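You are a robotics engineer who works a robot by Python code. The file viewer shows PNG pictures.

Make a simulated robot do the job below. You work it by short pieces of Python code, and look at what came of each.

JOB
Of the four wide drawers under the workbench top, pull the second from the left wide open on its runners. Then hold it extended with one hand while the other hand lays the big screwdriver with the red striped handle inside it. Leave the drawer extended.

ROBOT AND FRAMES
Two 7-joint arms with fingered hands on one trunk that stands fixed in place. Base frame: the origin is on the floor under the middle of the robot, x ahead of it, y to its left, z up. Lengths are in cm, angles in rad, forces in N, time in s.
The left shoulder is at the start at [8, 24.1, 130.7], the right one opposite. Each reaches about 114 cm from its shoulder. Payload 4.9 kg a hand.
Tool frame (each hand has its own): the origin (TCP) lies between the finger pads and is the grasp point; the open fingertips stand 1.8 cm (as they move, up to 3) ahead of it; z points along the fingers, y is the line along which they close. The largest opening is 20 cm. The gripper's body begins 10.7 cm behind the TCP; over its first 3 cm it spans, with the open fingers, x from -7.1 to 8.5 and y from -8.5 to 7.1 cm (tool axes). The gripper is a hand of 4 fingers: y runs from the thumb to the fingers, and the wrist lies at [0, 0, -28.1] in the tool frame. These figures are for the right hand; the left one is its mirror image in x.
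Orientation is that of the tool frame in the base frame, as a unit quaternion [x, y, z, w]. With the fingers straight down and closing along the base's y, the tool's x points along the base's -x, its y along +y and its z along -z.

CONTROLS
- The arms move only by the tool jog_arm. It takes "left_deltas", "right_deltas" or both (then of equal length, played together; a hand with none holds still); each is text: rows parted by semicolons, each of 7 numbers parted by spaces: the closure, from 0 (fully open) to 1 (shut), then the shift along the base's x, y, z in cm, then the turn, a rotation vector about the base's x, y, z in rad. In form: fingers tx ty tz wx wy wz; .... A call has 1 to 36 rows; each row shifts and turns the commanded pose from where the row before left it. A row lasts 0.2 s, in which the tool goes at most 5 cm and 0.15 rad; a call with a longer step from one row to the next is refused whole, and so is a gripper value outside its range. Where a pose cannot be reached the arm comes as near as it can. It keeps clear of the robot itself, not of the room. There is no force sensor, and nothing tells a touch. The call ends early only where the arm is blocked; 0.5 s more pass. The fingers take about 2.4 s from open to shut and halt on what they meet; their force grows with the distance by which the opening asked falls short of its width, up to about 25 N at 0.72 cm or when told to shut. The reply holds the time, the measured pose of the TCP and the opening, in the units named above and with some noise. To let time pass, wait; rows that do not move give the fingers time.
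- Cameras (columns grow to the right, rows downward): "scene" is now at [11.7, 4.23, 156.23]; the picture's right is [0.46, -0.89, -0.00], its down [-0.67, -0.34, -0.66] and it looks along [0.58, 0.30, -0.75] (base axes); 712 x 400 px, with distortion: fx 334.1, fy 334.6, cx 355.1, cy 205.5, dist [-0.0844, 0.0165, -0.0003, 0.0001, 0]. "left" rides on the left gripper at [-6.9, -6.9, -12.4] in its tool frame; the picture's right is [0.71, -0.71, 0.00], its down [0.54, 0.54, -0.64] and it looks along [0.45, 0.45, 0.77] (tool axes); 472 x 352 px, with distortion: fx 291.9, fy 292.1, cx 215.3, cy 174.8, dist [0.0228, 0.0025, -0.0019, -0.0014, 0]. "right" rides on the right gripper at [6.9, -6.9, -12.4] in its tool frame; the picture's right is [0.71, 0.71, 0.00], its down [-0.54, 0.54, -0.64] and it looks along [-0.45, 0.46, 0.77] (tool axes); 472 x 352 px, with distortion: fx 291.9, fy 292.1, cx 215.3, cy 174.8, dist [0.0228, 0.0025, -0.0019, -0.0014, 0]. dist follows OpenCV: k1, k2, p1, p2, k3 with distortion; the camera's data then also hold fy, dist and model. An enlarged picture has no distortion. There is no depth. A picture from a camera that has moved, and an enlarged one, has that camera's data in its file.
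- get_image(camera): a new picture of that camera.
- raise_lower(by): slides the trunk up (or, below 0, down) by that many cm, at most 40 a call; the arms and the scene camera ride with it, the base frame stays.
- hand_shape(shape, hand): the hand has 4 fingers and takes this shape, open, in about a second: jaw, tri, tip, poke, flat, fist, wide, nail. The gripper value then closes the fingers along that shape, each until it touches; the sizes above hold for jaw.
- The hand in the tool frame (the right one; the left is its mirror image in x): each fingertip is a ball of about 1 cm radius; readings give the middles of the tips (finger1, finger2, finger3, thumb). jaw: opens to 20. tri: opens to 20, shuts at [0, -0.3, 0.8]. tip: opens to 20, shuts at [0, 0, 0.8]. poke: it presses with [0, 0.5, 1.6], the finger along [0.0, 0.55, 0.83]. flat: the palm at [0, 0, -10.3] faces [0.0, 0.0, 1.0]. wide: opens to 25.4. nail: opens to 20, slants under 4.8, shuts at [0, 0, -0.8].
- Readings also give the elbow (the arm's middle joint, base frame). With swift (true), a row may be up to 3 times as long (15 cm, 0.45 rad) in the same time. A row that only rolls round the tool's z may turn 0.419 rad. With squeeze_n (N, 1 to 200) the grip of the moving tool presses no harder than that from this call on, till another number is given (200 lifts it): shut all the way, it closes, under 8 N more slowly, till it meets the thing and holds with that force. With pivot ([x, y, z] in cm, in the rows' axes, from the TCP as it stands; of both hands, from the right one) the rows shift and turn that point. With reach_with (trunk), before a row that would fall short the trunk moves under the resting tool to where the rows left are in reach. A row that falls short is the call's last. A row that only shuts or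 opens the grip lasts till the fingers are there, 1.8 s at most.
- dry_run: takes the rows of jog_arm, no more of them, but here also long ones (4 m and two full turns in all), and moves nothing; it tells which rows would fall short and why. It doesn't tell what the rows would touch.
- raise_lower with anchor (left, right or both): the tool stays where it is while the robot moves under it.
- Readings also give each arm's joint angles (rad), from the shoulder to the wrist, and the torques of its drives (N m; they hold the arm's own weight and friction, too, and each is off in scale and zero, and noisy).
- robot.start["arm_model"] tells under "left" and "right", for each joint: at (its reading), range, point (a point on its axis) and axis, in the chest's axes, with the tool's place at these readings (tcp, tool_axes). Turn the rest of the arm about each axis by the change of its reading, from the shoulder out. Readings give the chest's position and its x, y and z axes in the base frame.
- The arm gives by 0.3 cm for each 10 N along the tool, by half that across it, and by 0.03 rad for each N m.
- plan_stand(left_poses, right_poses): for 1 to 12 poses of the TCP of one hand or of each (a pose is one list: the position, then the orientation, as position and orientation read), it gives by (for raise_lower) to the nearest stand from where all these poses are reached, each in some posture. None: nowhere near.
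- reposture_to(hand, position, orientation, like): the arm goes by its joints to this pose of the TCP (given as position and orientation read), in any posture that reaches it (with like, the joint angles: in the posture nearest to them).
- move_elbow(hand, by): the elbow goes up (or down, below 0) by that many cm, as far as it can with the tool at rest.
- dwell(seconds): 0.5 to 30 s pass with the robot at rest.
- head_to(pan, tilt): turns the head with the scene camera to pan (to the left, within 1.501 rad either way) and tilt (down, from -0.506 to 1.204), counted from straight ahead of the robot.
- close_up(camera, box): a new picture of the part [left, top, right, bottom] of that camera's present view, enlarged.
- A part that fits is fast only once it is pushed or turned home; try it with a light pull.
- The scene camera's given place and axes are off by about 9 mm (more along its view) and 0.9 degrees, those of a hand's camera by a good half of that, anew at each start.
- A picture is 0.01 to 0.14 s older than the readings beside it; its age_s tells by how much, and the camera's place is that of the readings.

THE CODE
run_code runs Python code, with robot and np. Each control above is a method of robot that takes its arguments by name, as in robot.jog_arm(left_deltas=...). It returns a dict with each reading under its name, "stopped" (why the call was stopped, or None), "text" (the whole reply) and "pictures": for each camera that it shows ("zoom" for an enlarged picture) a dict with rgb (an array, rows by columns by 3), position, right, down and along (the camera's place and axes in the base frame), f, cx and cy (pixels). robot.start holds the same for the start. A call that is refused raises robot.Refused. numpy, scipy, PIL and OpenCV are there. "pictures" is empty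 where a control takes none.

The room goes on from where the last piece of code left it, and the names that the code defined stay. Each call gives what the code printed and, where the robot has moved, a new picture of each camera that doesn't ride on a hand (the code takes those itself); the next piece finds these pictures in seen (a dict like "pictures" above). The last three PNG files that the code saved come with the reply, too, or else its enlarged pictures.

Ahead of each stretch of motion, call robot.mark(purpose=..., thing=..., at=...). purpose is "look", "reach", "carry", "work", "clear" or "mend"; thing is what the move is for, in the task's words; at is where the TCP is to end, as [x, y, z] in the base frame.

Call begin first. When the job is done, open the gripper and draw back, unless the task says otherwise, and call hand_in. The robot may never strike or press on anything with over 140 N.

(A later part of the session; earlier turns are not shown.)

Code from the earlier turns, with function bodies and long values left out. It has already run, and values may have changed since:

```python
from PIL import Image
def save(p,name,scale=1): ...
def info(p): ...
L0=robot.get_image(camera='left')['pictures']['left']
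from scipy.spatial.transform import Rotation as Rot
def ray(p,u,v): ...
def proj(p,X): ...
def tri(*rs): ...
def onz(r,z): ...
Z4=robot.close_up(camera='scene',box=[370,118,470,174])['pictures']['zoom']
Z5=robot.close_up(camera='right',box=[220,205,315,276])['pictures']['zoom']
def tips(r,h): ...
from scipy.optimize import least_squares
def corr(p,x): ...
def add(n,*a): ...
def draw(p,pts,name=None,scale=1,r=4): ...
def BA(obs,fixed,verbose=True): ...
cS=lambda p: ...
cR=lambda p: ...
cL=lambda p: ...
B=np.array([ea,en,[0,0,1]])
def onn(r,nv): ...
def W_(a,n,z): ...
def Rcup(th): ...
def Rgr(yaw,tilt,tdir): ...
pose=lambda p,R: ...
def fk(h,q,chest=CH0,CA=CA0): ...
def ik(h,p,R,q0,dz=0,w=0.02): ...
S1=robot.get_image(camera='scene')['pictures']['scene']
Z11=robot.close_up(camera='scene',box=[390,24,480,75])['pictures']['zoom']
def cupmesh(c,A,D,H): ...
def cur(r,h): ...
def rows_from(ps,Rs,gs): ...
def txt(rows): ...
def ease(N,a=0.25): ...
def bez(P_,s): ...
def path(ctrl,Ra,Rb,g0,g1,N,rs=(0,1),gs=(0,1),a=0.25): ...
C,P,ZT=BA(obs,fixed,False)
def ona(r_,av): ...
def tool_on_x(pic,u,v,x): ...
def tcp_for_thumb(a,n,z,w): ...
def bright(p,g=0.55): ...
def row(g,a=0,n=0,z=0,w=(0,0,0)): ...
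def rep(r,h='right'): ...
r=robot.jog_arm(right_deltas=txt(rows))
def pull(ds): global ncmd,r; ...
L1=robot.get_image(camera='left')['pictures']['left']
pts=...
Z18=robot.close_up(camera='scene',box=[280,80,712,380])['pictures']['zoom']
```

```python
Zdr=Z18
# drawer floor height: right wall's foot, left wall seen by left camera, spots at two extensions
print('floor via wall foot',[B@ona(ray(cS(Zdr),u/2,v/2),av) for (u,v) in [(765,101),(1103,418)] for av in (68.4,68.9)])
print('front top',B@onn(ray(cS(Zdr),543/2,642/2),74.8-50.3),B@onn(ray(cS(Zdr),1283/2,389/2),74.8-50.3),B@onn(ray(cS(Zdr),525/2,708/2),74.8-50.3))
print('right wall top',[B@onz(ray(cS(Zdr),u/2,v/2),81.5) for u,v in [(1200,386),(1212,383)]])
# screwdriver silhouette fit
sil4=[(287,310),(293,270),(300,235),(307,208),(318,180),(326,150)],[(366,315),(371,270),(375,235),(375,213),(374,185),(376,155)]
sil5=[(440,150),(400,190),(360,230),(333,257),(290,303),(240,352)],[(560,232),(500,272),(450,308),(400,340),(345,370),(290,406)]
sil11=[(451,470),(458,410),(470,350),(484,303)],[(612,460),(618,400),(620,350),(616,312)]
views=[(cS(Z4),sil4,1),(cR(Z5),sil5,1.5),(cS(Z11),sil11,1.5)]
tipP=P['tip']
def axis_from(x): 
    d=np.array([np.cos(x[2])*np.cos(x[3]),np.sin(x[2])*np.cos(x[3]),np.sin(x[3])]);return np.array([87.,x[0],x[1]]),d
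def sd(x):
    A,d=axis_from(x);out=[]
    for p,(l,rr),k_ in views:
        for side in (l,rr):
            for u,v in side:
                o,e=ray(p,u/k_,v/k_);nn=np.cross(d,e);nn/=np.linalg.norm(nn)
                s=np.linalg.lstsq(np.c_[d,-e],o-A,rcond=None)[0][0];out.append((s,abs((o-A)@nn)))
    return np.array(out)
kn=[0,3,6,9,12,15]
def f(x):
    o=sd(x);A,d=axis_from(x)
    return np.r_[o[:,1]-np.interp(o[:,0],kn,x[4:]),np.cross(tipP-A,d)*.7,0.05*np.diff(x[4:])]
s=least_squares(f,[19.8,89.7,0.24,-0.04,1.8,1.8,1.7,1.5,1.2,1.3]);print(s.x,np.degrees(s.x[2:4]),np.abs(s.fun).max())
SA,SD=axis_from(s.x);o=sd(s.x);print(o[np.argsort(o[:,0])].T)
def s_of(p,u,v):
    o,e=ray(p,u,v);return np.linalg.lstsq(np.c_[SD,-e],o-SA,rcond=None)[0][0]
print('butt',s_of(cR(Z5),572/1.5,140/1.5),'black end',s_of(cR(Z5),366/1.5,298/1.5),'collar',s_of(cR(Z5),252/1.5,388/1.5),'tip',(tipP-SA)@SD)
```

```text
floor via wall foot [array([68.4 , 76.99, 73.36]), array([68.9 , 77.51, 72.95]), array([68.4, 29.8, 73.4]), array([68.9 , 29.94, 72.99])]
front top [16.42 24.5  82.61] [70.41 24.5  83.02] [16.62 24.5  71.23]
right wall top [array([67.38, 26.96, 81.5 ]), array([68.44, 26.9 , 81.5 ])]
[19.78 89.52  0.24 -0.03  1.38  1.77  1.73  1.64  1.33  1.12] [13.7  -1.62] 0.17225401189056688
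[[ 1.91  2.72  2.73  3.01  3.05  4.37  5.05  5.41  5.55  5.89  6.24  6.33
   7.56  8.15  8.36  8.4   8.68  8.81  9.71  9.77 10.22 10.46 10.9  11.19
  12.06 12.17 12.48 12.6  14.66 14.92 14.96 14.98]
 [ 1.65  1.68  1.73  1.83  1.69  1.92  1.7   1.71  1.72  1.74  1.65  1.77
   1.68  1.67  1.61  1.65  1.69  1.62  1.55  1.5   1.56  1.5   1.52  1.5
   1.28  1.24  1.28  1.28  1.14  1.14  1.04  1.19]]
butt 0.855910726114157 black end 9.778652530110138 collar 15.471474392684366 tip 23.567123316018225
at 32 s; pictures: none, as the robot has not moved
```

```python
pL,RL=cur(r,'left')
G=SA+SD*8.2;print(G)
YAW=13.7
def tcp_for_mid(m,R): return m-R.apply([0,0,0.8])
for tilt in (4,6,8,10):
    RG=Rgr(YAW,tilt,YAW);RP=Rgr(YAW,tilt+3,YAW)
    g=tcp_for_mid(G+[0,0,-0.05],RG);pre=g-SD*3.5+[0,0,6]
    a1=path([pL,[84,24,102],pre],RL,RP,0,.62,12)
    a2=path([pre,g+[-.5,0,2],g],RP,RG,.62,.62,6)
    print(tilt,g,pre,robot.dry_run(left_deltas=txt(np.r_[a1,a2]))['text'])
    q,e=ik('left',g,RG,np.array(r['left_joint angles']),-31.2,w=.1);print(q,e,'side',g+RG.apply([[14.4,0,-1.1],[-14.4,0,-1.1]]))
```

```text
[94.96 21.72 89.29]
4 [94.91 21.7  90.04] [91.51 20.88 96.14] left hand would fall short: row 17 (row 17: the arm is stretched; short by 0.5 cm and 0.0 rad; the last pose is in reach with the trunk moved by 5.0 cm; with reach_with the robot looks for a place from which the rows are in reach)
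left fingertips at the last pose, as now bent (base frame): [[105.5, 24.1, 90.2], [92.2, 32.2, 89.5], [84.2, 18.9, 88.7], [97.5, 10.9, 89.4]]
[ 0.06  1.79 -1.67  0.19 -1.45  1.69 -1.2 ] 0.4995207866650928 side [[ 80.88  18.28  90.13]
 [108.79  25.09  92.14]]
6 [94.88 21.7  90.03] [91.48 20.87 96.13] every row is in reach
left fingertips at the last pose, as now bent (base frame): [[105.5, 24.1, 90.6], [92.2, 32.2, 89.5], [84.2, 18.9, 88.3], [97.5, 10.9, 89.4]]
[ 0.14  1.8  -1.64  0.36 -1.47  1.67 -1.11] 0.0054472345153565895 side [[ 80.86  18.28  89.62]
 [108.68  25.06  92.63]]
8 [94.86 21.69 90.03] [91.46 20.86 96.13] every row is in reach
left fingertips at the last pose, as now bent (base frame): [[105.5, 24.1, 91.0], [92.3, 32.2, 89.5], [84.3, 19.0, 87.9], [97.5, 10.8, 89.4]]
[ 0.22  1.81 -1.63  0.53 -1.47  1.63 -1.02] 0.0020849463127803353 side [[ 80.85  18.28  89.12]
 [108.56  25.03  93.12]]
10 [94.83 21.68 90.03] [91.43 20.86 96.13] every row is in reach
left fingertips at the last pose, as now bent (base frame): [[105.4, 24.1, 91.4], [92.3, 32.2, 89.5], [84.4, 19.0, 87.5], [97.5, 10.9, 89.4]]
[ 0.27  1.81 -1.62  0.65 -1.48  1.59 -0.96] 0.0013034033593025435 side [[ 80.87  18.28  88.61]
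 [108.42  25.    93.61]]
at 32 s; pictures: scene
```

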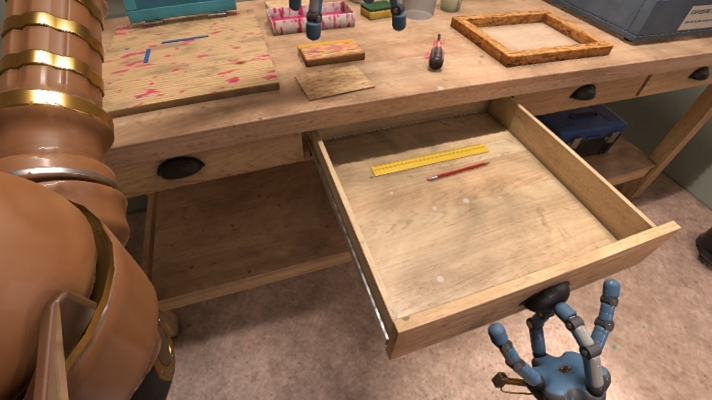

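```python
RG=Rgr(YAW,7,YAW);RP=Rgr(YAW,9.5,YAW)
g=tcp_for_mid(G+[0,0,0.0],RG);pre=g-SD*3.2+[0,0,5.5]
robot.mark(purpose='reach',thing='big screwdriver with the red striped handle',at=[float(v) for v in g])
r=robot.hand_shape(shape='tip',hand='left')
pL,RL=cur(r,'left')
a1=path([pL,[84,24,102],pre],RL,RP,0,.64,11,gs=(0,.85))
r=robot.jog_arm(left_deltas=txt(a1));rep(r,'left');rep(r,'right');print(pre,(cur(r,'left')[1]*RP.inv()).as_rotvec()*57.3)
L2=robot.close_up(camera='left',box=[0,0,472,352])['pictures']['zoom']
Z20=robot.close_up(camera='scene',box=[380,0,500,80])['pictures']['zoom']
ax=np.array([SA+SD*s_ for s_ in (0.85,4,8.2,9.8,15.4,23.6)])
draw(bright(cL(L2),.8),np.r_[ax,tips(r,'left')],'l.png',2,r=3);draw(bright(cS(Z20),.8),np.r_[ax,tips(r,'left')],'z1.png',1.5,r=3)
```

```text
t 35.8 stopped None w 7.14 
 q [0.346, 1.906, -1.599, 0.801, -1.421, 1.653, -0.867] 
 tau [-0.26, 39.57, 9.86, -2.1, -0.26, -0.56, -0.13] 
 pos [91.73 20.9  95.92] bench [49.67 79.9  95.92] 
 tips [[-14.7, -0.01, -1.25], [0.0, 4.48, 0.78], [14.59, 0.0, -1.35], [0.07, -4.57, 0.74]] 
 [[57.02, 92.15, 99.61], [45.89, 82.31, 95.16], [42.18, 67.36, 94.82], [53.62, 77.6, 95.17]]
t 35.8 stopped None w 1.96 
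 q [-0.213, -0.504, 0.265, 2.105, 2.648, -1.023, -2.157] 
 tau [-2.84, -1.25, -1.97, 16.79, 1.32, -2.75, 0.14] 
 pos [ 46.36 -16.47  76.31] bench [44.32 21.36 76.31] 
 tips [[11.61, 0.02, 0.6], [-0.08, 0.55, -0.04], [-11.58, 0.02, 0.65], [-0.01, -1.46, 0.54]] 
 [[32.71, 21.84, 76.75], [44.4, 20.94, 76.67], [55.9, 21.73, 76.79], [44.34, 22.78, 75.67]]
[91.76 20.94 95.67] [ 0.13 -0.08  0.15]
at 36 s; pictures: scene, l.png, z1.png
```

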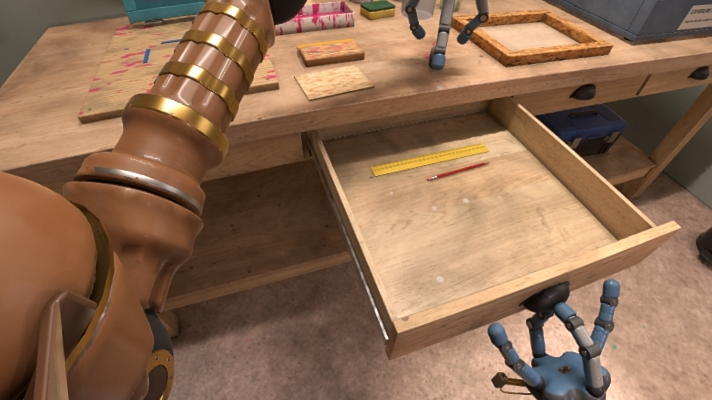

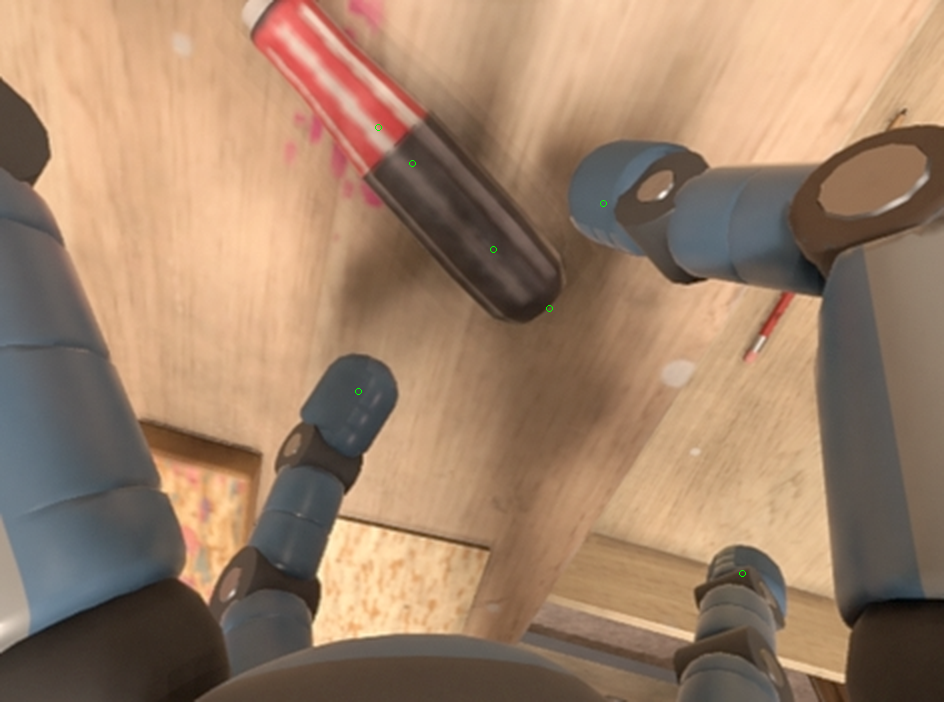

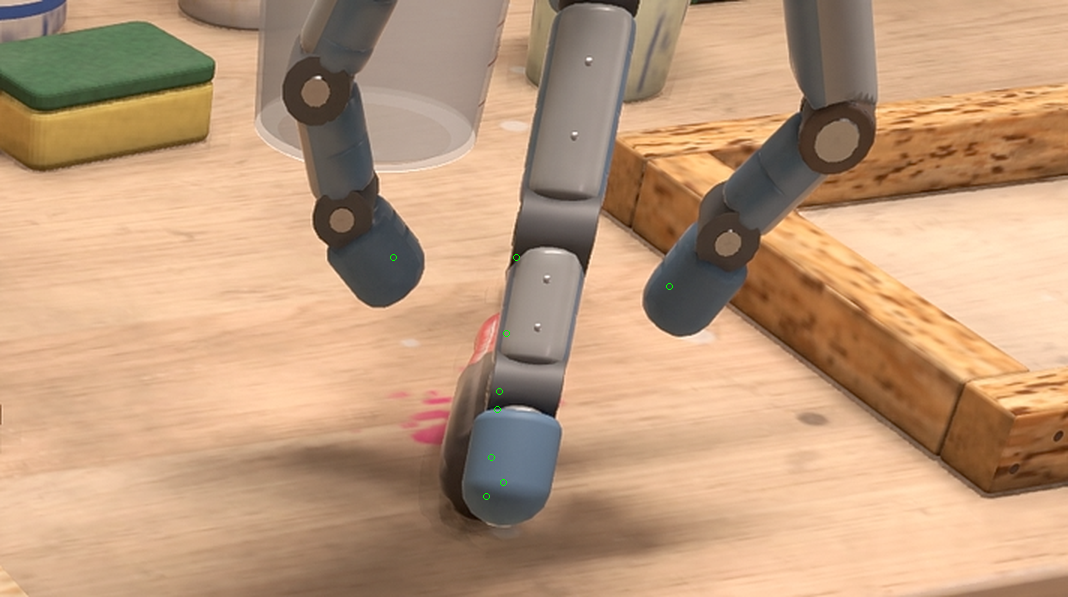

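```python
pL,RL=cur(r,'left')
g2=g.copy();g2[2]=90.35
a2=path([pL,g2+[-.6,-.15,2.2],g2],RL,RG,.64,.70,7,a=.4)
cl=np.array([[c,0,0,0,0,0,0] for c in (.76,.81,.85,.88,.88)])
r=robot.jog_arm(left_deltas=txt(np.r_[a2,cl]));rep(r,'left');print(g2,(cur(r,'left')[1]*RG.inv()).as_rotvec()*57.3)
L3=robot.close_up(camera='left',box=[0,0,472,352])['pictures']['zoom']
Z20=robot.close_up(camera='scene',box=[390,15,490,85])['pictures']['zoom']
draw(bright(cL(L3),.8),np.r_[ax,tips(r,'left')],'l.png',2,r=3);draw(bright(cS(Z20),.8),np.r_[ax,tips(r,'left')],'z1.png',1.5,r=3)
```

```text
t 40.0 stopped None w 3.58 
 q [0.216, 1.82, -1.639, 0.524, -1.445, 1.651, -1.025] 
 tau [0.46, 41.58, 6.87, -1.16, -0.48, -1.0, -0.08] 
 pos [94.59 21.53 90.29] bench [51.24 82.37 90.29] 
 tips [[-12.52, 0.0, 0.31], [0.07, 1.91, 0.45], [12.81, -0.02, 0.12], [-0.05, -2.2, 0.52]] 
 [[57.66, 93.06, 91.42], [49.59, 83.34, 89.83], [44.71, 71.47, 88.7], [53.18, 81.33, 89.78]]
[94.87 21.69 90.35] [-0.19  0.39 -0.01]
at 40 s; pictures: scene, l.png, z1.png
```

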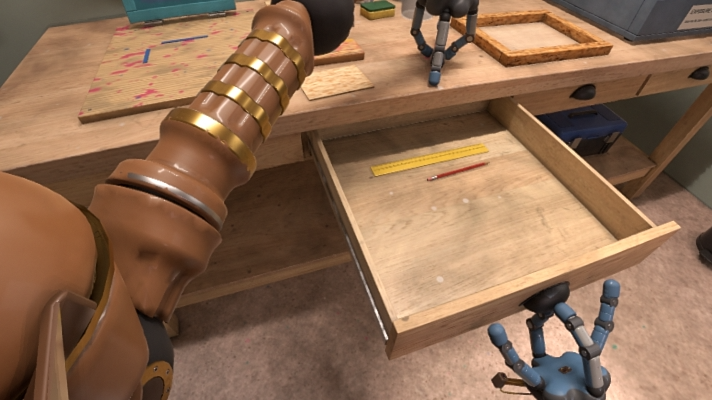

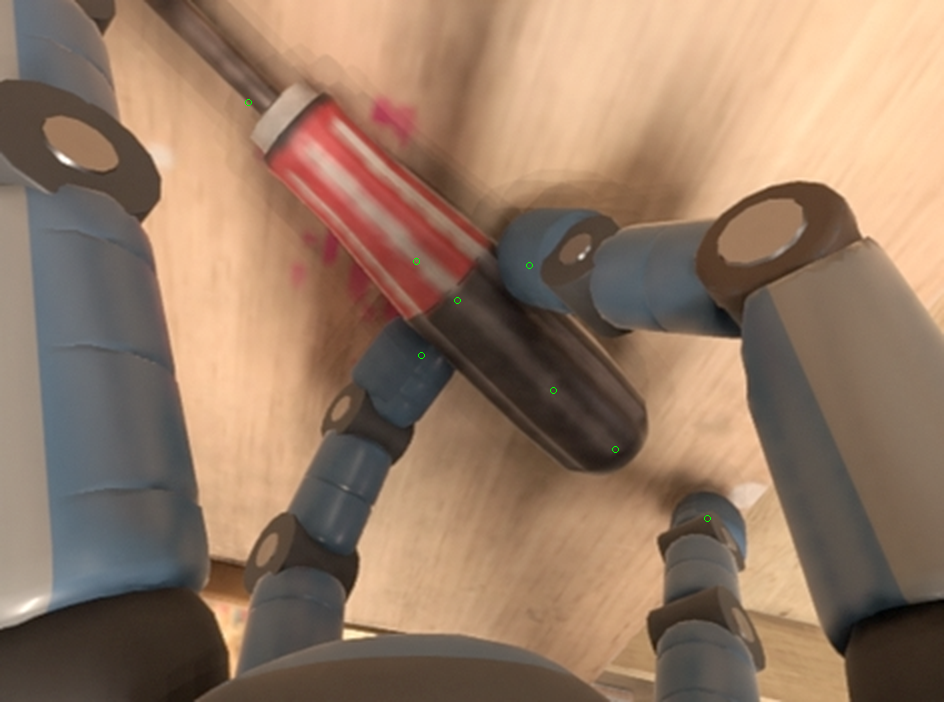

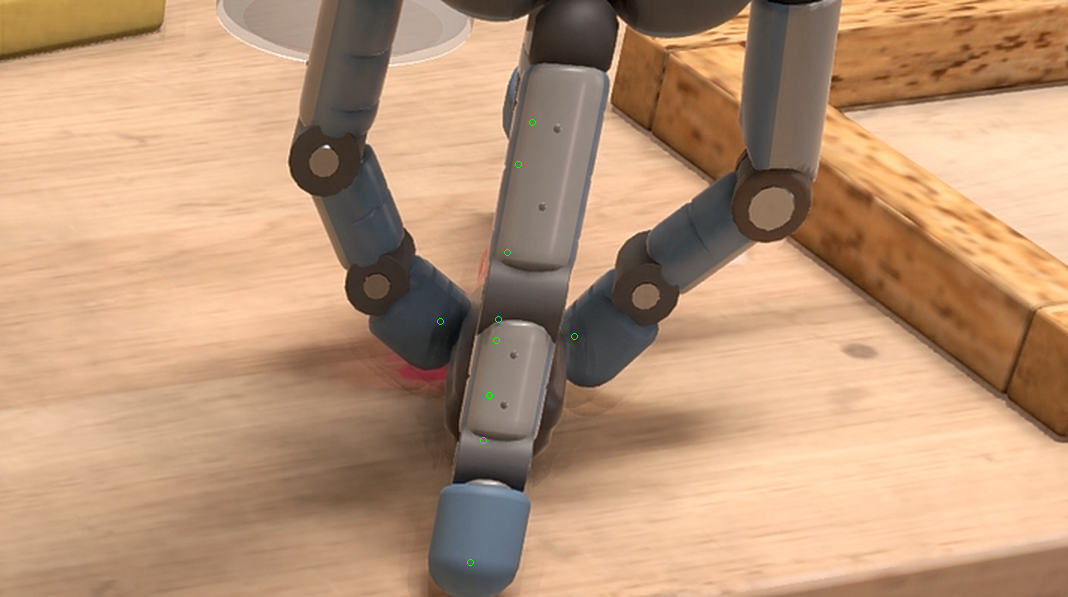

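```python
robot.mark(purpose='carry',thing='big screwdriver with the red striped handle: into the open drawer',at=[float(v) for v in W_(41,41,75.7)])
pL,RL=cur(r,'left');pG,RGm=pL.copy(),RL
upP=pL+[-4.2,-1.1,5.5]
a3=path([pL,pL+[-1,-.25,3],upP],RL,Rgr(YAW,8.5,YAW),.88,.88,7,a=.4)
print(robot.dry_run(left_deltas=txt(a3))['text'])
r=robot.jog_arm(left_deltas=txt(a3));rep(r,'left')
L4=robot.close_up(camera='left',box=[0,0,472,352])['pictures']['zoom']
Z20=robot.close_up(camera='scene',box=[380,0,500,80])['pictures']['zoom']
axT=RGm.inv().apply(ax-pG);pL,RL=cur(r,'left');ax2=pL+RL.apply(axT)
draw(bright(cL(L4),.8),np.r_[ax2,tips(r,'left')],'l.png',2,r=3);draw(bright(cS(Z20),.8),np.r_[ax2,tips(r,'left')],'z1.png',1.5,r=3)
```

```text
every row is in reach
left fingertips at the last pose, as now bent (base frame): [[102.6, 23.4, 97.5], [90.2, 22.3, 95.4], [78.3, 17.5, 93.7], [91.2, 18.3, 95.3]]
t 41.6 stopped None w 3.56 
 q [0.372, 1.909, -1.59, 0.862, -1.408, 1.662, -0.834] 
 tau [-0.22, 39.68, 10.9, -2.5, -0.3, -0.57, -0.12] 
 pos [90.51 20.37 95.72] bench [49.19 78.66 95.72] 
 tips [[-12.39, -0.03, 0.39], [0.07, 1.91, 0.45], [12.39, -0.02, 0.24], [-0.05, -2.2, 0.52]] 
 [[55.58, 89.17, 97.23], [47.55, 79.65, 95.28], [42.9, 68.2, 93.58], [51.14, 77.63, 95.2]]
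at 42 s; pictures: scene, l.png, z1.png
```

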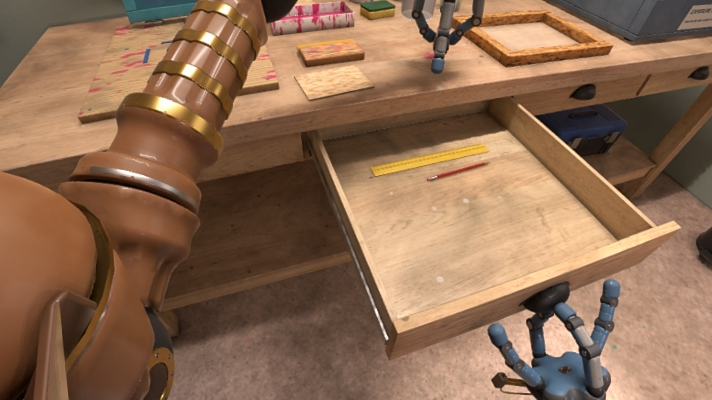

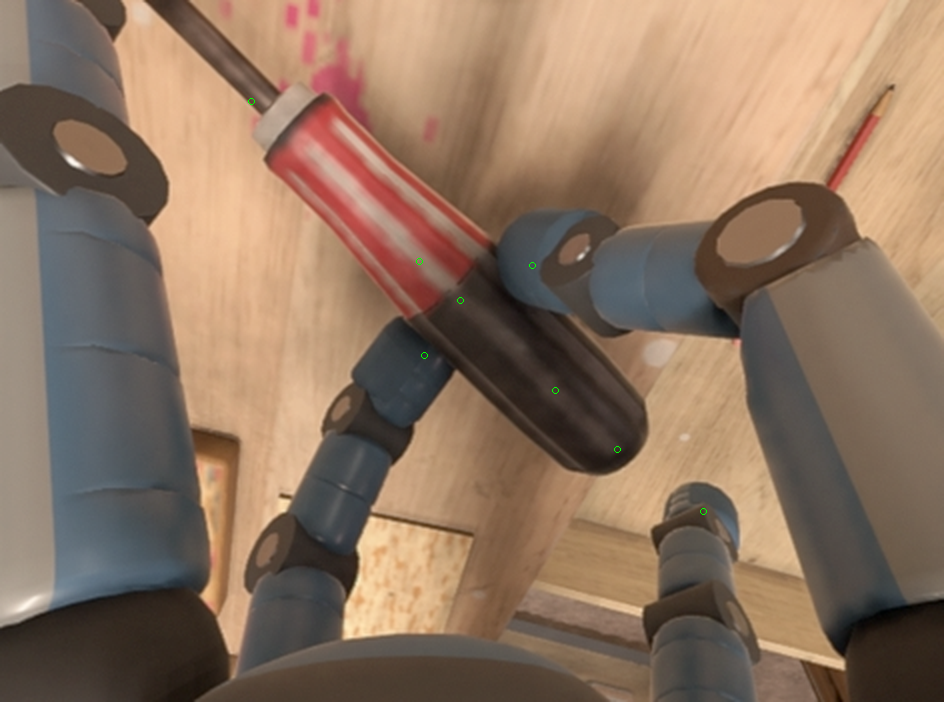

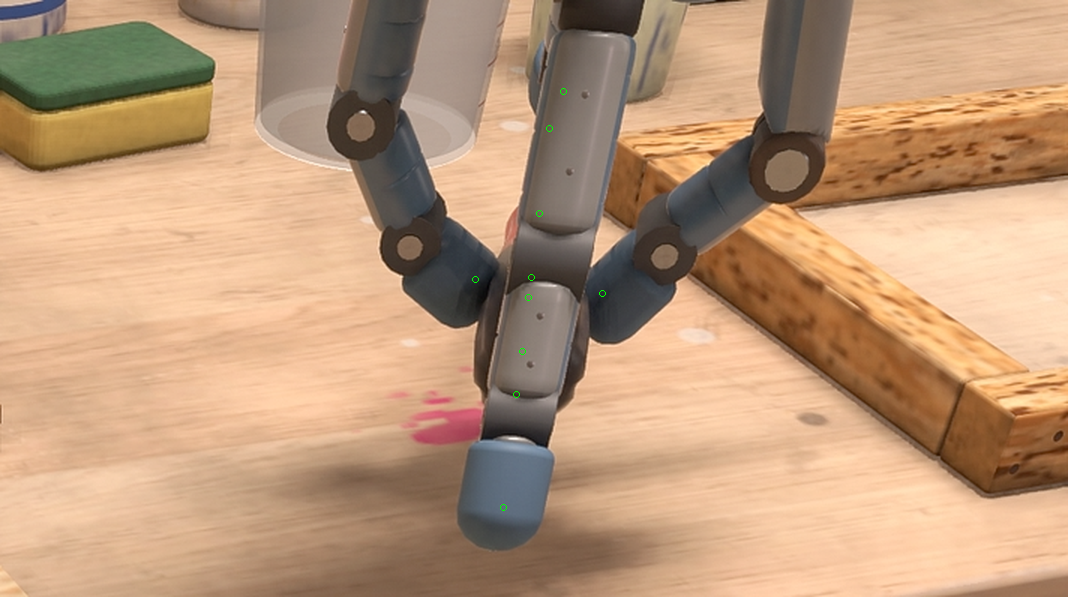

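```python
for nme,a,bs in [('eraser',(614,269),[(L2,749,360)]),('ptip',(767,227),[(L2,905,110),(L4,891,87)]),('spot',(526,301),[(L2,695,452),(L4,684,437)])]:
    X,e=tri(ray(cS(Zdr),a[0]/2,a[1]/2),*[ray(cL(p),u/2,v/2) for p,u,v in bs]);print(nme,B@X,np.round(e,2))
print('table spot',B@tri(ray(cS(Zdr),648/2,44/2),ray(cL(L2),678/2,373/2),ray(cL(L4),659/2,353/2))[0])
YP=-45.3;RPl=Rgr(YP,5.5,YP)
pL,RL=cur(r,'left')
over=W_(40.3,41,78.0)
a4=path([pL,W_(46,60,98.5),W_(40.5,41,99),over],RL,RPl,.88,.88,21,rs=(0.03,0.85),a=.3)
p=pL.copy();R=RL
pts=np.r_[np.array(r['left_fingertips']),axT[[0,-1]]]
for w in a4:
    p=p+w[1:4];R=Rot.from_rotvec(w[4:])*R;T=(p+R.apply(pts))@B.T
    hi=T[T[:,1]>65]
    print(B@p,'low over bench',hi[:,2].min().round(1) if len(hi) else None,'a',T[:,0].min().round(1),T[:,0].max().round(1),'n',T[:,1].min().round(1),T[:,1].max().round(1),'zmin',T[:,2].min().round(1))
print(robot.dry_run(left_deltas=txt(np.r_[a4,[[.88,0,0,-2.5,0,0,0]]]))['text'])
```

```text
eraser [39.3  57.7  72.49] [0.03 0.03]
ptip [56.54 58.62 72.44] [0.18 0.07 0.17]
spot [29.92 56.78 72.06] [0.12 0.1  0.13]
table spot [45.6  69.86 87.9 ]
[49.08 78.03 95.81] low over bench 93.7 a 42.8 57.2 n 67.6 91.7 zmin 93.7
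[48.87 76.84 95.98] low over bench 93.8 a 42.5 57.0 n 66.4 90.4 zmin 93.8
[48.56 75.09 96.22] low over bench 95.2 a 41.8 57.2 n 64.9 88.4 zmin 94.1
[48.12 72.8  96.5 ] low over bench 95.5 a 40.9 57.4 n 63.0 85.6 zmin 94.4
[47.56 69.97 96.78] low over bench 95.8 a 39.7 57.7 n 60.6 82.1 zmin 94.8
[46.86 66.65 97.01] low over bench 96.0 a 38.3 57.9 n 57.9 78.0 zmin 95.0
[46.13 63.33 97.1 ] low over bench 96.0 a 36.9 58.0 n 55.3 73.8 zmin 95.2
[45.4  60.12 97.  ] low over bench 95.8 a 35.5 58.1 n 52.8 69.6 zmin 95.1
[44.67 57.07 96.69] low over bench 95.4 a 34.3 58.0 n 50.6 65.5 zmin 94.9
[43.97 54.19 96.15] low over bench None a 33.1 58.0 n 48.5 61.6 zmin 94.4
[43.29 51.53 95.34] low over bench None a 32.0 57.8 n 46.7 57.8 zmin 93.6
[42.65 49.09 94.23] low over bench None a 31.0 57.6 n 45.2 54.2 zmin 92.6
[42.07 46.92 92.79] low over bench None a 30.1 57.4 n 44.0 50.8 zmin 91.2
[41.55 45.05 91.01] low over bench None a 29.4 57.1 n 42.9 47.7 zmin 89.4
[41.1  43.49 88.84] low over bench None a 28.8 56.8 n 41.3 45.4 zmin 87.2
[40.75 42.32 86.34] low over bench None a 28.4 56.5 n 40.1 44.2 zmin 84.6
[40.53 41.61 83.92] low over bench None a 28.2 56.3 n 39.4 43.5 zmin 82.2
[40.4  41.23 81.76] low over bench None a 28.1 56.2 n 39.0 43.1 zmin 80.0
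[40.34 41.06 79.98] low over bench None a 28.0 56.1 n 38.9 43.0 zmin 78.2
[40.31 41.01 78.7 ] low over bench None a 28.0 56.1 n 38.8 42.9 zmin 77.0
[40.3 41.  78. ] low over bench None a 28.0 56.1 n 38.8 42.9 zmin 76.3
every row is in reach
left fingertips at the last pose, as now bent (base frame): [[66.3, -8.5, 76.4], [59.0, 1.6, 75.2], [48.9, 9.0, 74.1], [56.1, -1.3, 75.1]]
at 42 s; pictures: scene
```

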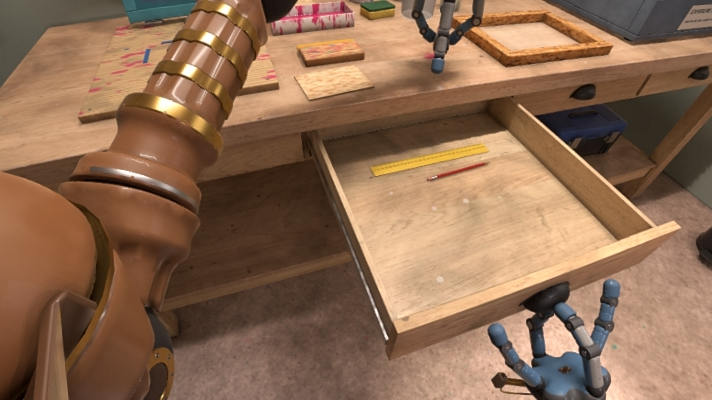

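```python
over=W_(40.3,41,75.7)
robot.mark(purpose='carry',thing='big screwdriver with the red striped handle: into the open drawer',at=[float(v) for v in W_(40.3,41,74.5)])
a4=path([pL,W_(46,60,99),W_(40.5,41,99),over],RL,RPl,.88,.88,22,rs=(0.03,0.85),a=.3)
r=robot.jog_arm(left_deltas=txt(a4));rep(r,'left');rep(r,'right');print((cur(r,'left')[1]*RPl.inv()).as_rotvec()*57.3)
L5=robot.close_up(camera='left',box=[0,0,472,352])['pictures']['zoom']
Z21=robot.close_up(camera='scene',box=[370,140,630,310])['pictures']['zoom']
pL,RL=cur(r,'left');ax2=pL+RL.apply(axT)
draw(bright(cL(L5),.8),np.r_[ax2,tips(r,'left')],'l.png',2,r=3);draw(bright(cS(Z21),.8),np.r_[ax2,tips(r,'left')],'z1.png',2,r=3)
```

```text
t 47.1 stopped None w 3.5 
 q [0.538, 1.728, -1.578, 2.037, -1.496, 1.415, -0.86] 
 tau [0.53, 27.14, 14.69, -1.0, -0.2, -0.58, -0.17] 
 pos [57.65  0.32 75.95] bench [40.33 41.2  75.95] 
 tips [[-12.7, -0.01, 0.03], [-0.02, 1.98, 0.43], [12.86, 0.06, 0.1], [-0.07, -2.1, 0.53]] 
 [[52.97, 41.19, 77.16], [40.39, 43.18, 75.51], [27.54, 41.26, 74.59], [40.45, 39.1, 75.44]]
t 47.1 stopped None w 1.93 
 q [-0.213, -0.503, 0.265, 2.105, 2.648, -1.023, -2.157] 
 tau [-3.26, -1.31, -1.84, 16.23, 1.25, -2.63, 0.08] 
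 pos [ 46.25 -16.36  76.36] bench [44.16 21.36 76.36] 
 tips [[11.61, 0.02, 0.6], [-0.08, 0.55, -0.04], [-11.58, 0.02, 0.65], [-0.01, -1.46, 0.54]] 
 [[32.56, 21.82, 76.82], [44.24, 20.94, 76.72], [55.75, 21.76, 76.82], [44.18, 22.78, 75.72]]
[-0.36  0.18 -0.05]
at 47 s; pictures: scene, l.png, z1.png
```

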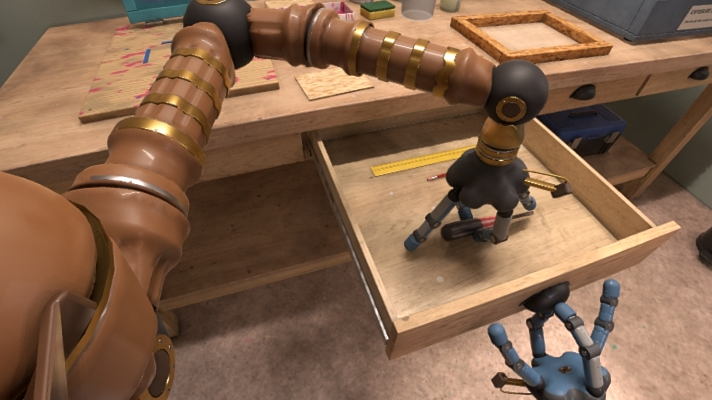

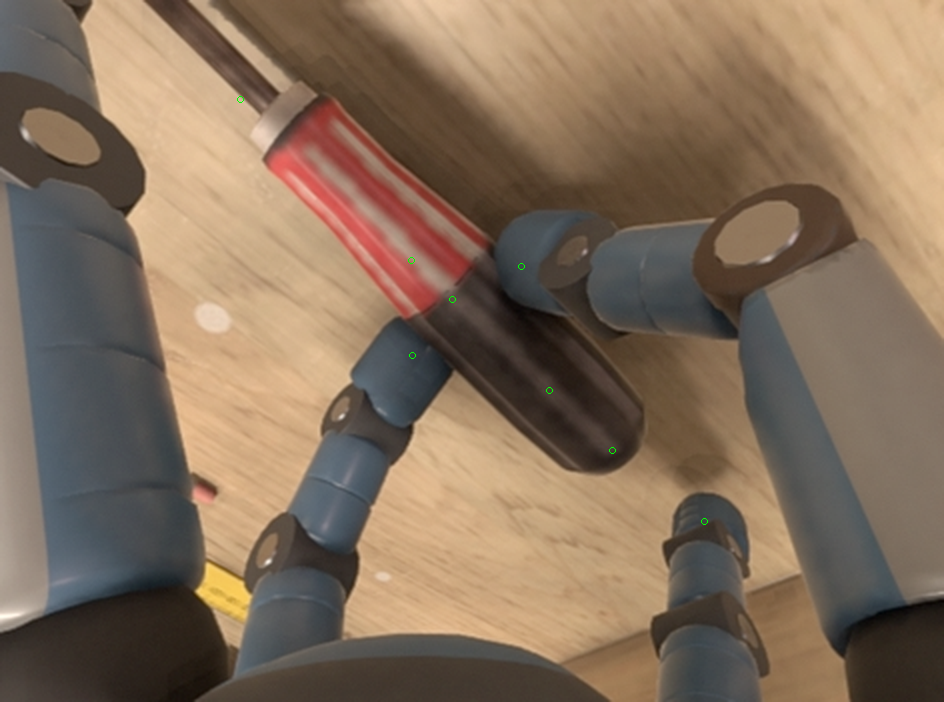

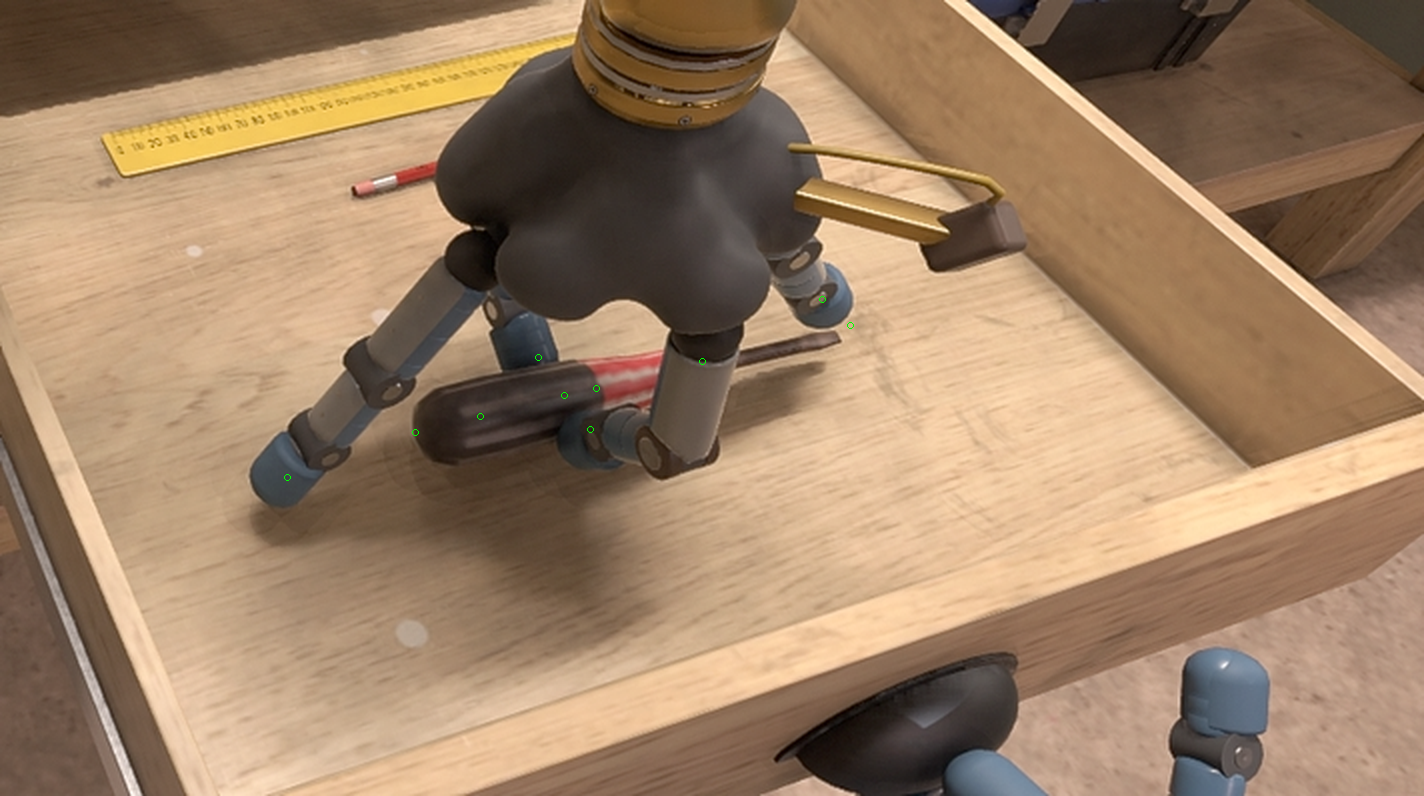

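```python
zs=[]
for a,b in [((708,319),(212,318)),((526,301),(383,576))]:
    X,e=tri(ray(cS(Zdr),a[0]/2,a[1]/2),ray(cL(L5),b[0]/2,b[1]/2));print(B@X,e);zs.append(X[2])
zf=float(np.mean(zs+[72.1]));assert abs(zf-72.1)<.4
dz=zf+2.35-pL[2];print(zf,dz)
rows=[row(.88,0,0,dz*k_) for k_ in (.35,.35,.2,.1)]+[row(.88),row(.84),row(.8),row(.75),row(.7),row(.68)]
r=robot.jog_arm(left_deltas=txt(rows));rep(r,'left');rep(r,'right')
Z21=robot.close_up(camera='scene',box=[370,140,630,310])['pictures']['zoom'];save(bright(Z21,.8),'z1.png',2)
L6=robot.get_image(camera='left')['pictures']['left'];save(L6,'l.png',2)
```

```text
[44.74 49.59 72.01] [0.12584087089128973, 0.12584087089129747]
[30.05 56.76 71.85] [0.08263753678106205, 0.08263753678106203]
71.98466878728577 -1.6153312127142385
t 50.4 stopped None w 6.42 
 q [0.536, 1.71, -1.604, 2.039, -1.524, 1.4, -0.857] 
 tau [0.22, 27.37, 14.42, -0.75, -0.24, -0.49, -0.1] 
 pos [57.7   0.4  74.33] bench [40.31 41.29 74.33] 
 tips [[-14.43, -0.02, -1.09], [-0.02, 4.2, 0.79], [14.54, 0.01, -1.33], [-0.02, -4.13, 0.8]] 
 [[54.56, 41.27, 76.83], [40.41, 45.49, 73.52], [25.71, 41.31, 74.23], [40.4, 37.16, 73.56]]
t 50.4 stopped None w 1.93 
 q [-0.213, -0.503, 0.265, 2.105, 2.648, -1.023, -2.157] 
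 tau [-3.3, -1.14, -1.93, 16.5, 1.18, -2.57, 0.11] 
 pos [ 46.24 -16.37  76.36] bench [44.16 21.35 76.36] 
 tips [[11.61, 0.02, 0.6], [-0.08, 0.55, -0.04], [-11.58, 0.02, 0.65], [-0.01, -1.46, 0.54]] 
 [[32.56, 21.8, 76.82], [44.24, 20.93, 76.72], [55.75, 21.74, 76.82], [44.18, 22.77, 75.72]]
at 50 s; pictures: scene, z1.png, l.png
```

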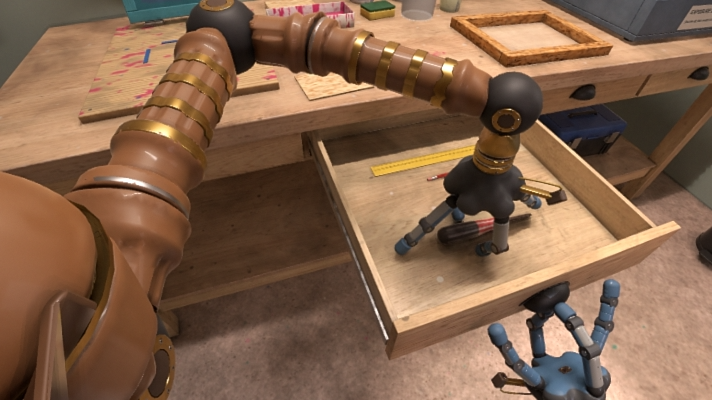

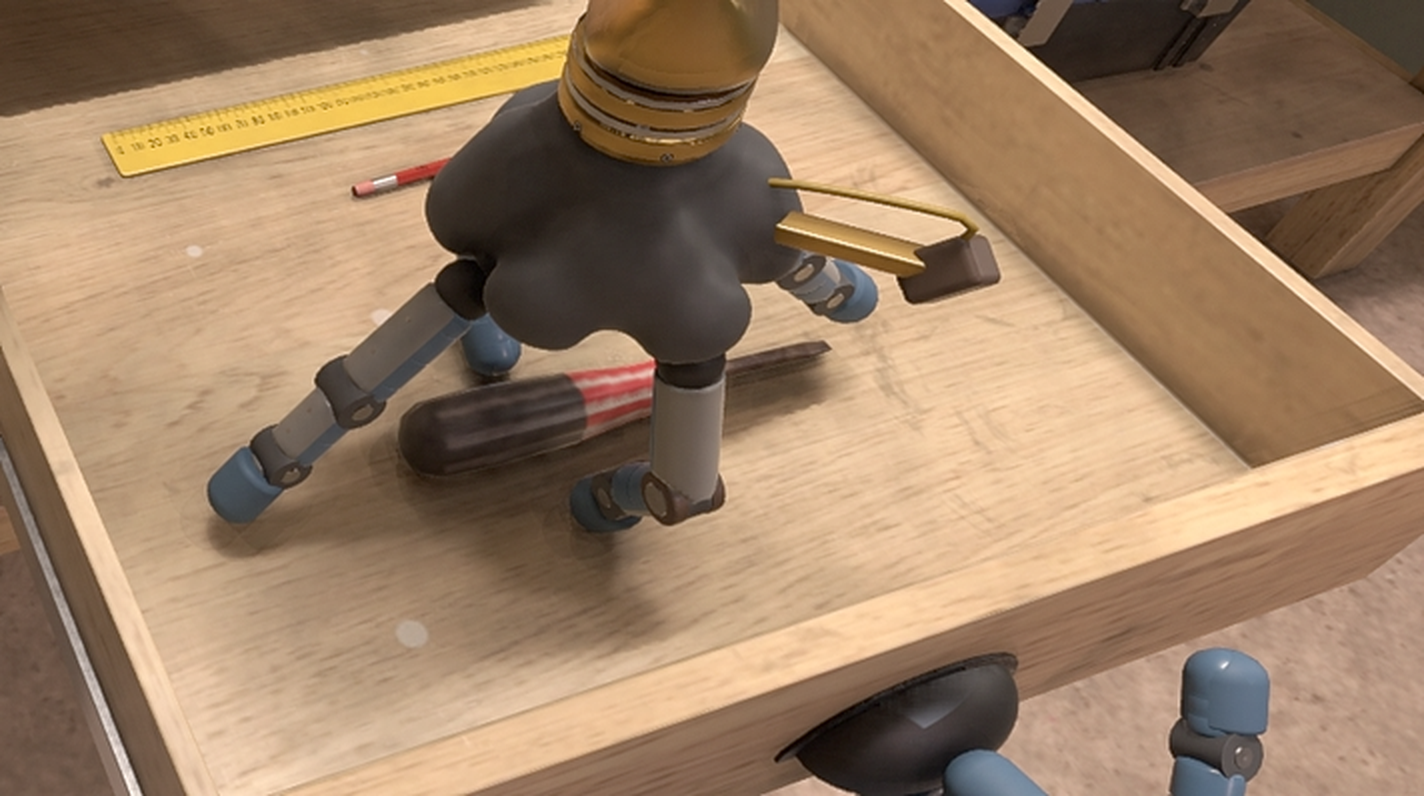

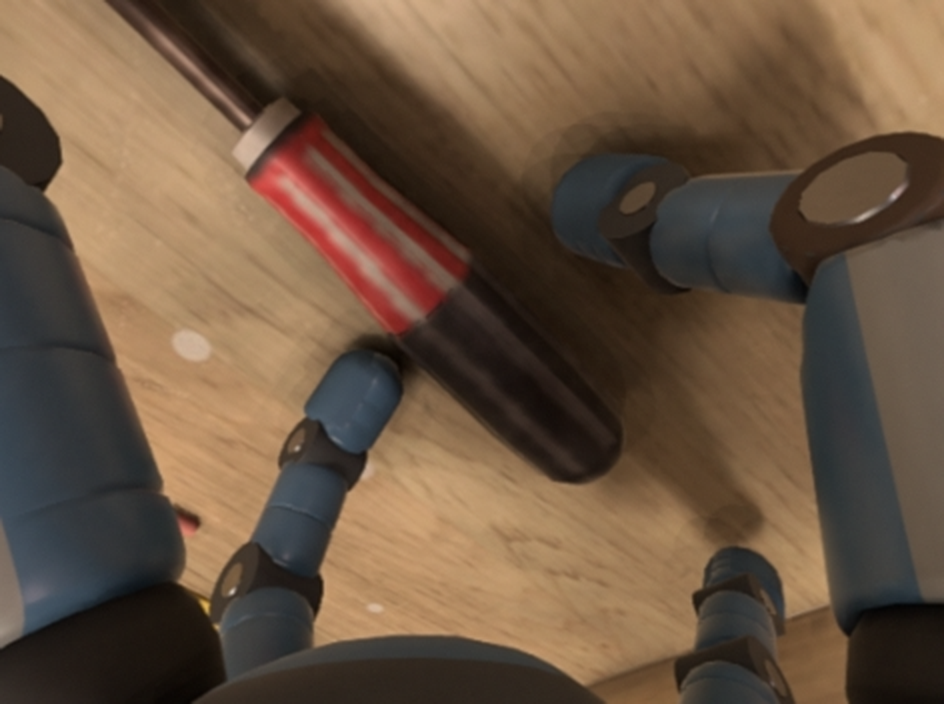

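```python
pL,RL=cur(r,'left')
endL=W_(37,44,101)
robot.mark(purpose='clear',thing='big screwdriver with the red striped handle',at=[float(v) for v in endL])
a5=path([pL,pL+[0,0,16],endL],RL,RL,.68,0,12,gs=(.12,1),a=.3)
print(robot.dry_run(left_deltas=txt(a5))['text'])
r=robot.jog_arm(left_deltas=txt(a5));rep(r,'left');print(r['right_elbow'])
pR,RR=cur(r,'right')
rel=[row(.94,0,-.1,0),row(.88,0,-.2,0),row(.87,0,-.1,0),row(.87),row(.87,0,0,-.5),row(.87,0,0,-1),row(.87,0,0,-1.3),row(.87,0,-.2,-1.3),
     row(.82,.4,-.9,-1.2),row(.72,.9,-1.5,-.9),row(.6,1.2,-1.8,-.6),row(.48,1.3,-1.8,-.3),row(.36,1.2,-1.5,0),row(.24,1,-1.1,0),row(.12,.6,-.7,0),row(0,.3,-.3,0)]
print(robot.dry_run(right_deltas=txt(rel))['text'])
```

```text
every row is in reach
left fingertips at the last pose, as now bent (base frame): [[67.2, -5.5, 103.4], [60.2, 7.4, 100.0], [46.8, 15.0, 100.7], [54.2, 1.5, 100.1]]
t 54.0 stopped None w 19.96 
 q [0.63, 1.976, -1.203, 1.862, -1.119, 1.689, -1.007] 
 tau [-0.14, 25.26, 13.24, -5.59, -0.16, -0.5, -0.03] 
 pos [ 57.1    4.53 100.87] bench [ 36.95  43.77 100.87] 
 tips [[-14.43, -0.02, -1.09], [0.05, 11.01, 0.82], [14.54, 0.01, -1.33], [-0.01, -11.01, 0.82]] 
 [[51.2, 43.75, 103.37], [36.99, 54.77, 99.98], [22.35, 43.79, 100.77], [37.03, 32.75, 100.13]]
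[-9.25, -28.85, 58.32]
every row is in reach
right fingertips at the last pose, as now bent (base frame): [[35.8, -19.7, 69.6], [43.4, -28.5, 69.5], [52.1, -36.2, 69.6], [44.7, -27.3, 68.6]]
at 54 s; pictures: scene
```

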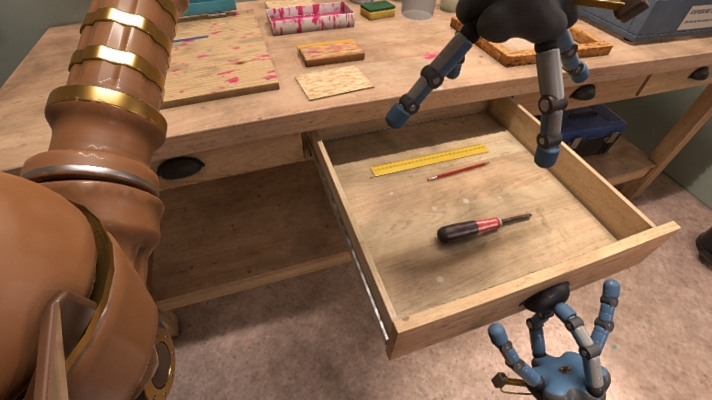

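```python
endR=pR+np.array(rel)[:,1:4].sum(0)
robot.mark(purpose='clear',thing='second drawer from the left, its cup pull',at=[float(v) for v in endR])
r=robot.jog_arm(right_deltas=txt(rel));rep(r,'right')
Zend=robot.close_up(camera='scene',box=[280,80,712,380])['pictures']['zoom'];save(bright(Zend,.8),'z1.png',2)
Send=robot.get_image(camera='scene')['pictures']['scene']
W=Image.new('RGB',(712,800));W.paste(Image.fromarray(S1['rgb']),(0,0));W.paste(Image.fromarray(Send['rgb']),(0,400));W.save('z2.png')
```

```text
t 59.3 stopped None w 17.99 
 q [-0.126, -0.471, 0.482, 1.876, 2.649, -1.344, -1.988] 
 tau [-1.84, -0.79, 1.19, 12.23, 1.62, -0.39, 0.15] 
 pos [ 43.65 -28.16  69.24] bench [50.72 11.21 69.24] 
 tips [[14.61, -0.06, -1.31], [0.07, 10.46, 0.87], [-14.62, 0.06, -1.2], [-0.06, -10.45, 0.83]] 
 [[36.11, 10.3, 68.29], [50.67, 4.41, 77.23], [65.34, 10.36, 68.41], [50.76, 19.21, 62.46]]
at 60 s; pictures: scene, z1.png, z2.png
```

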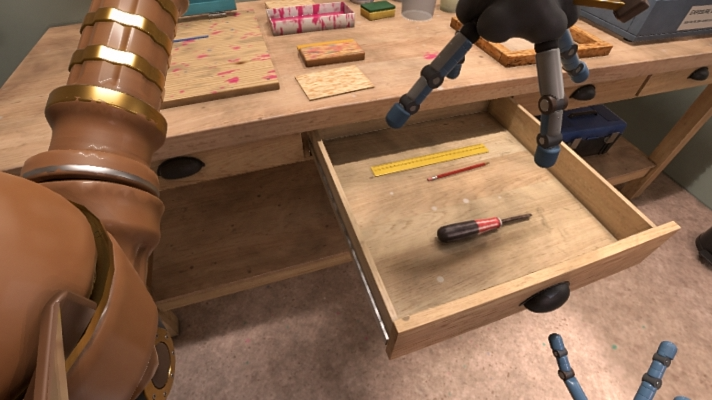

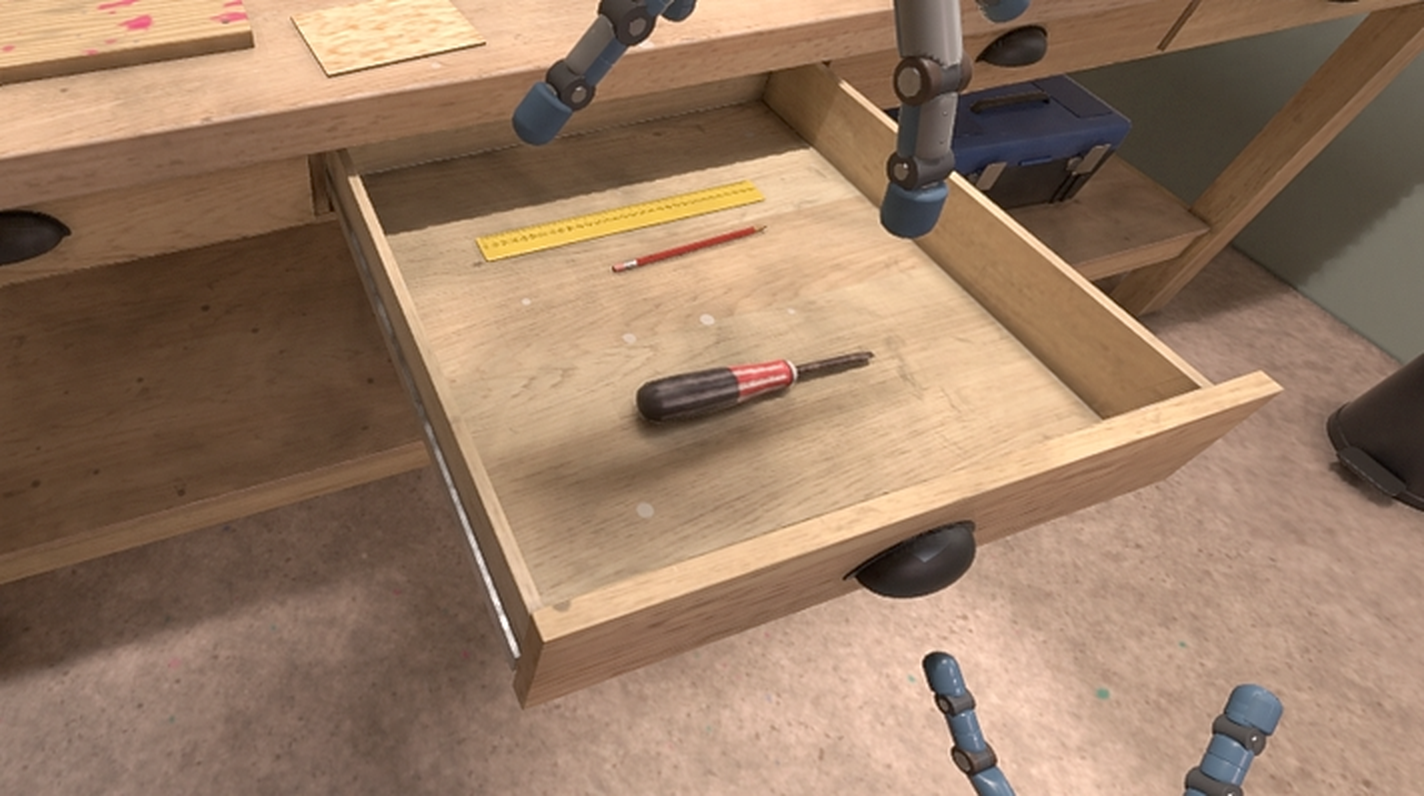

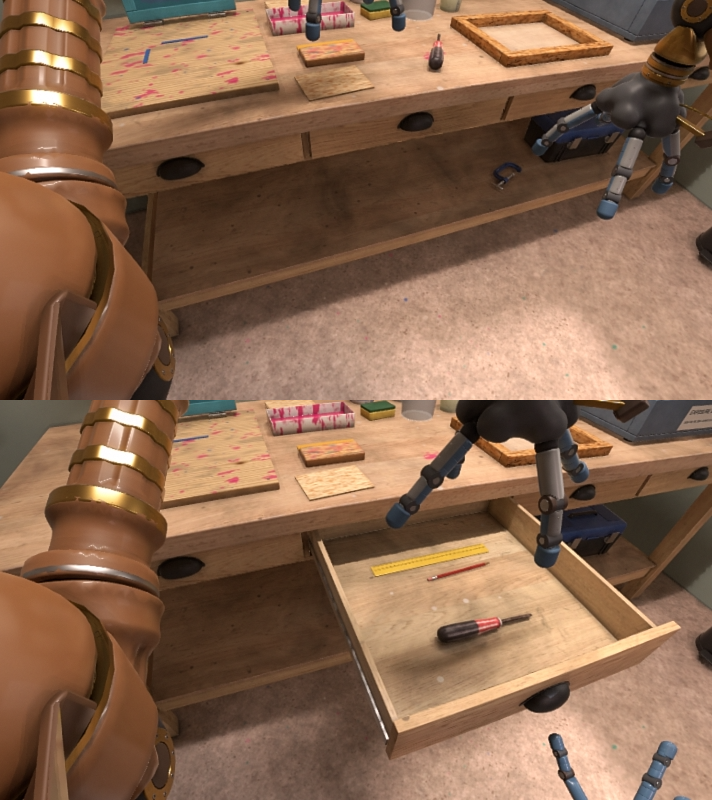

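Request:
hand_in()

```text
Handed in.
```

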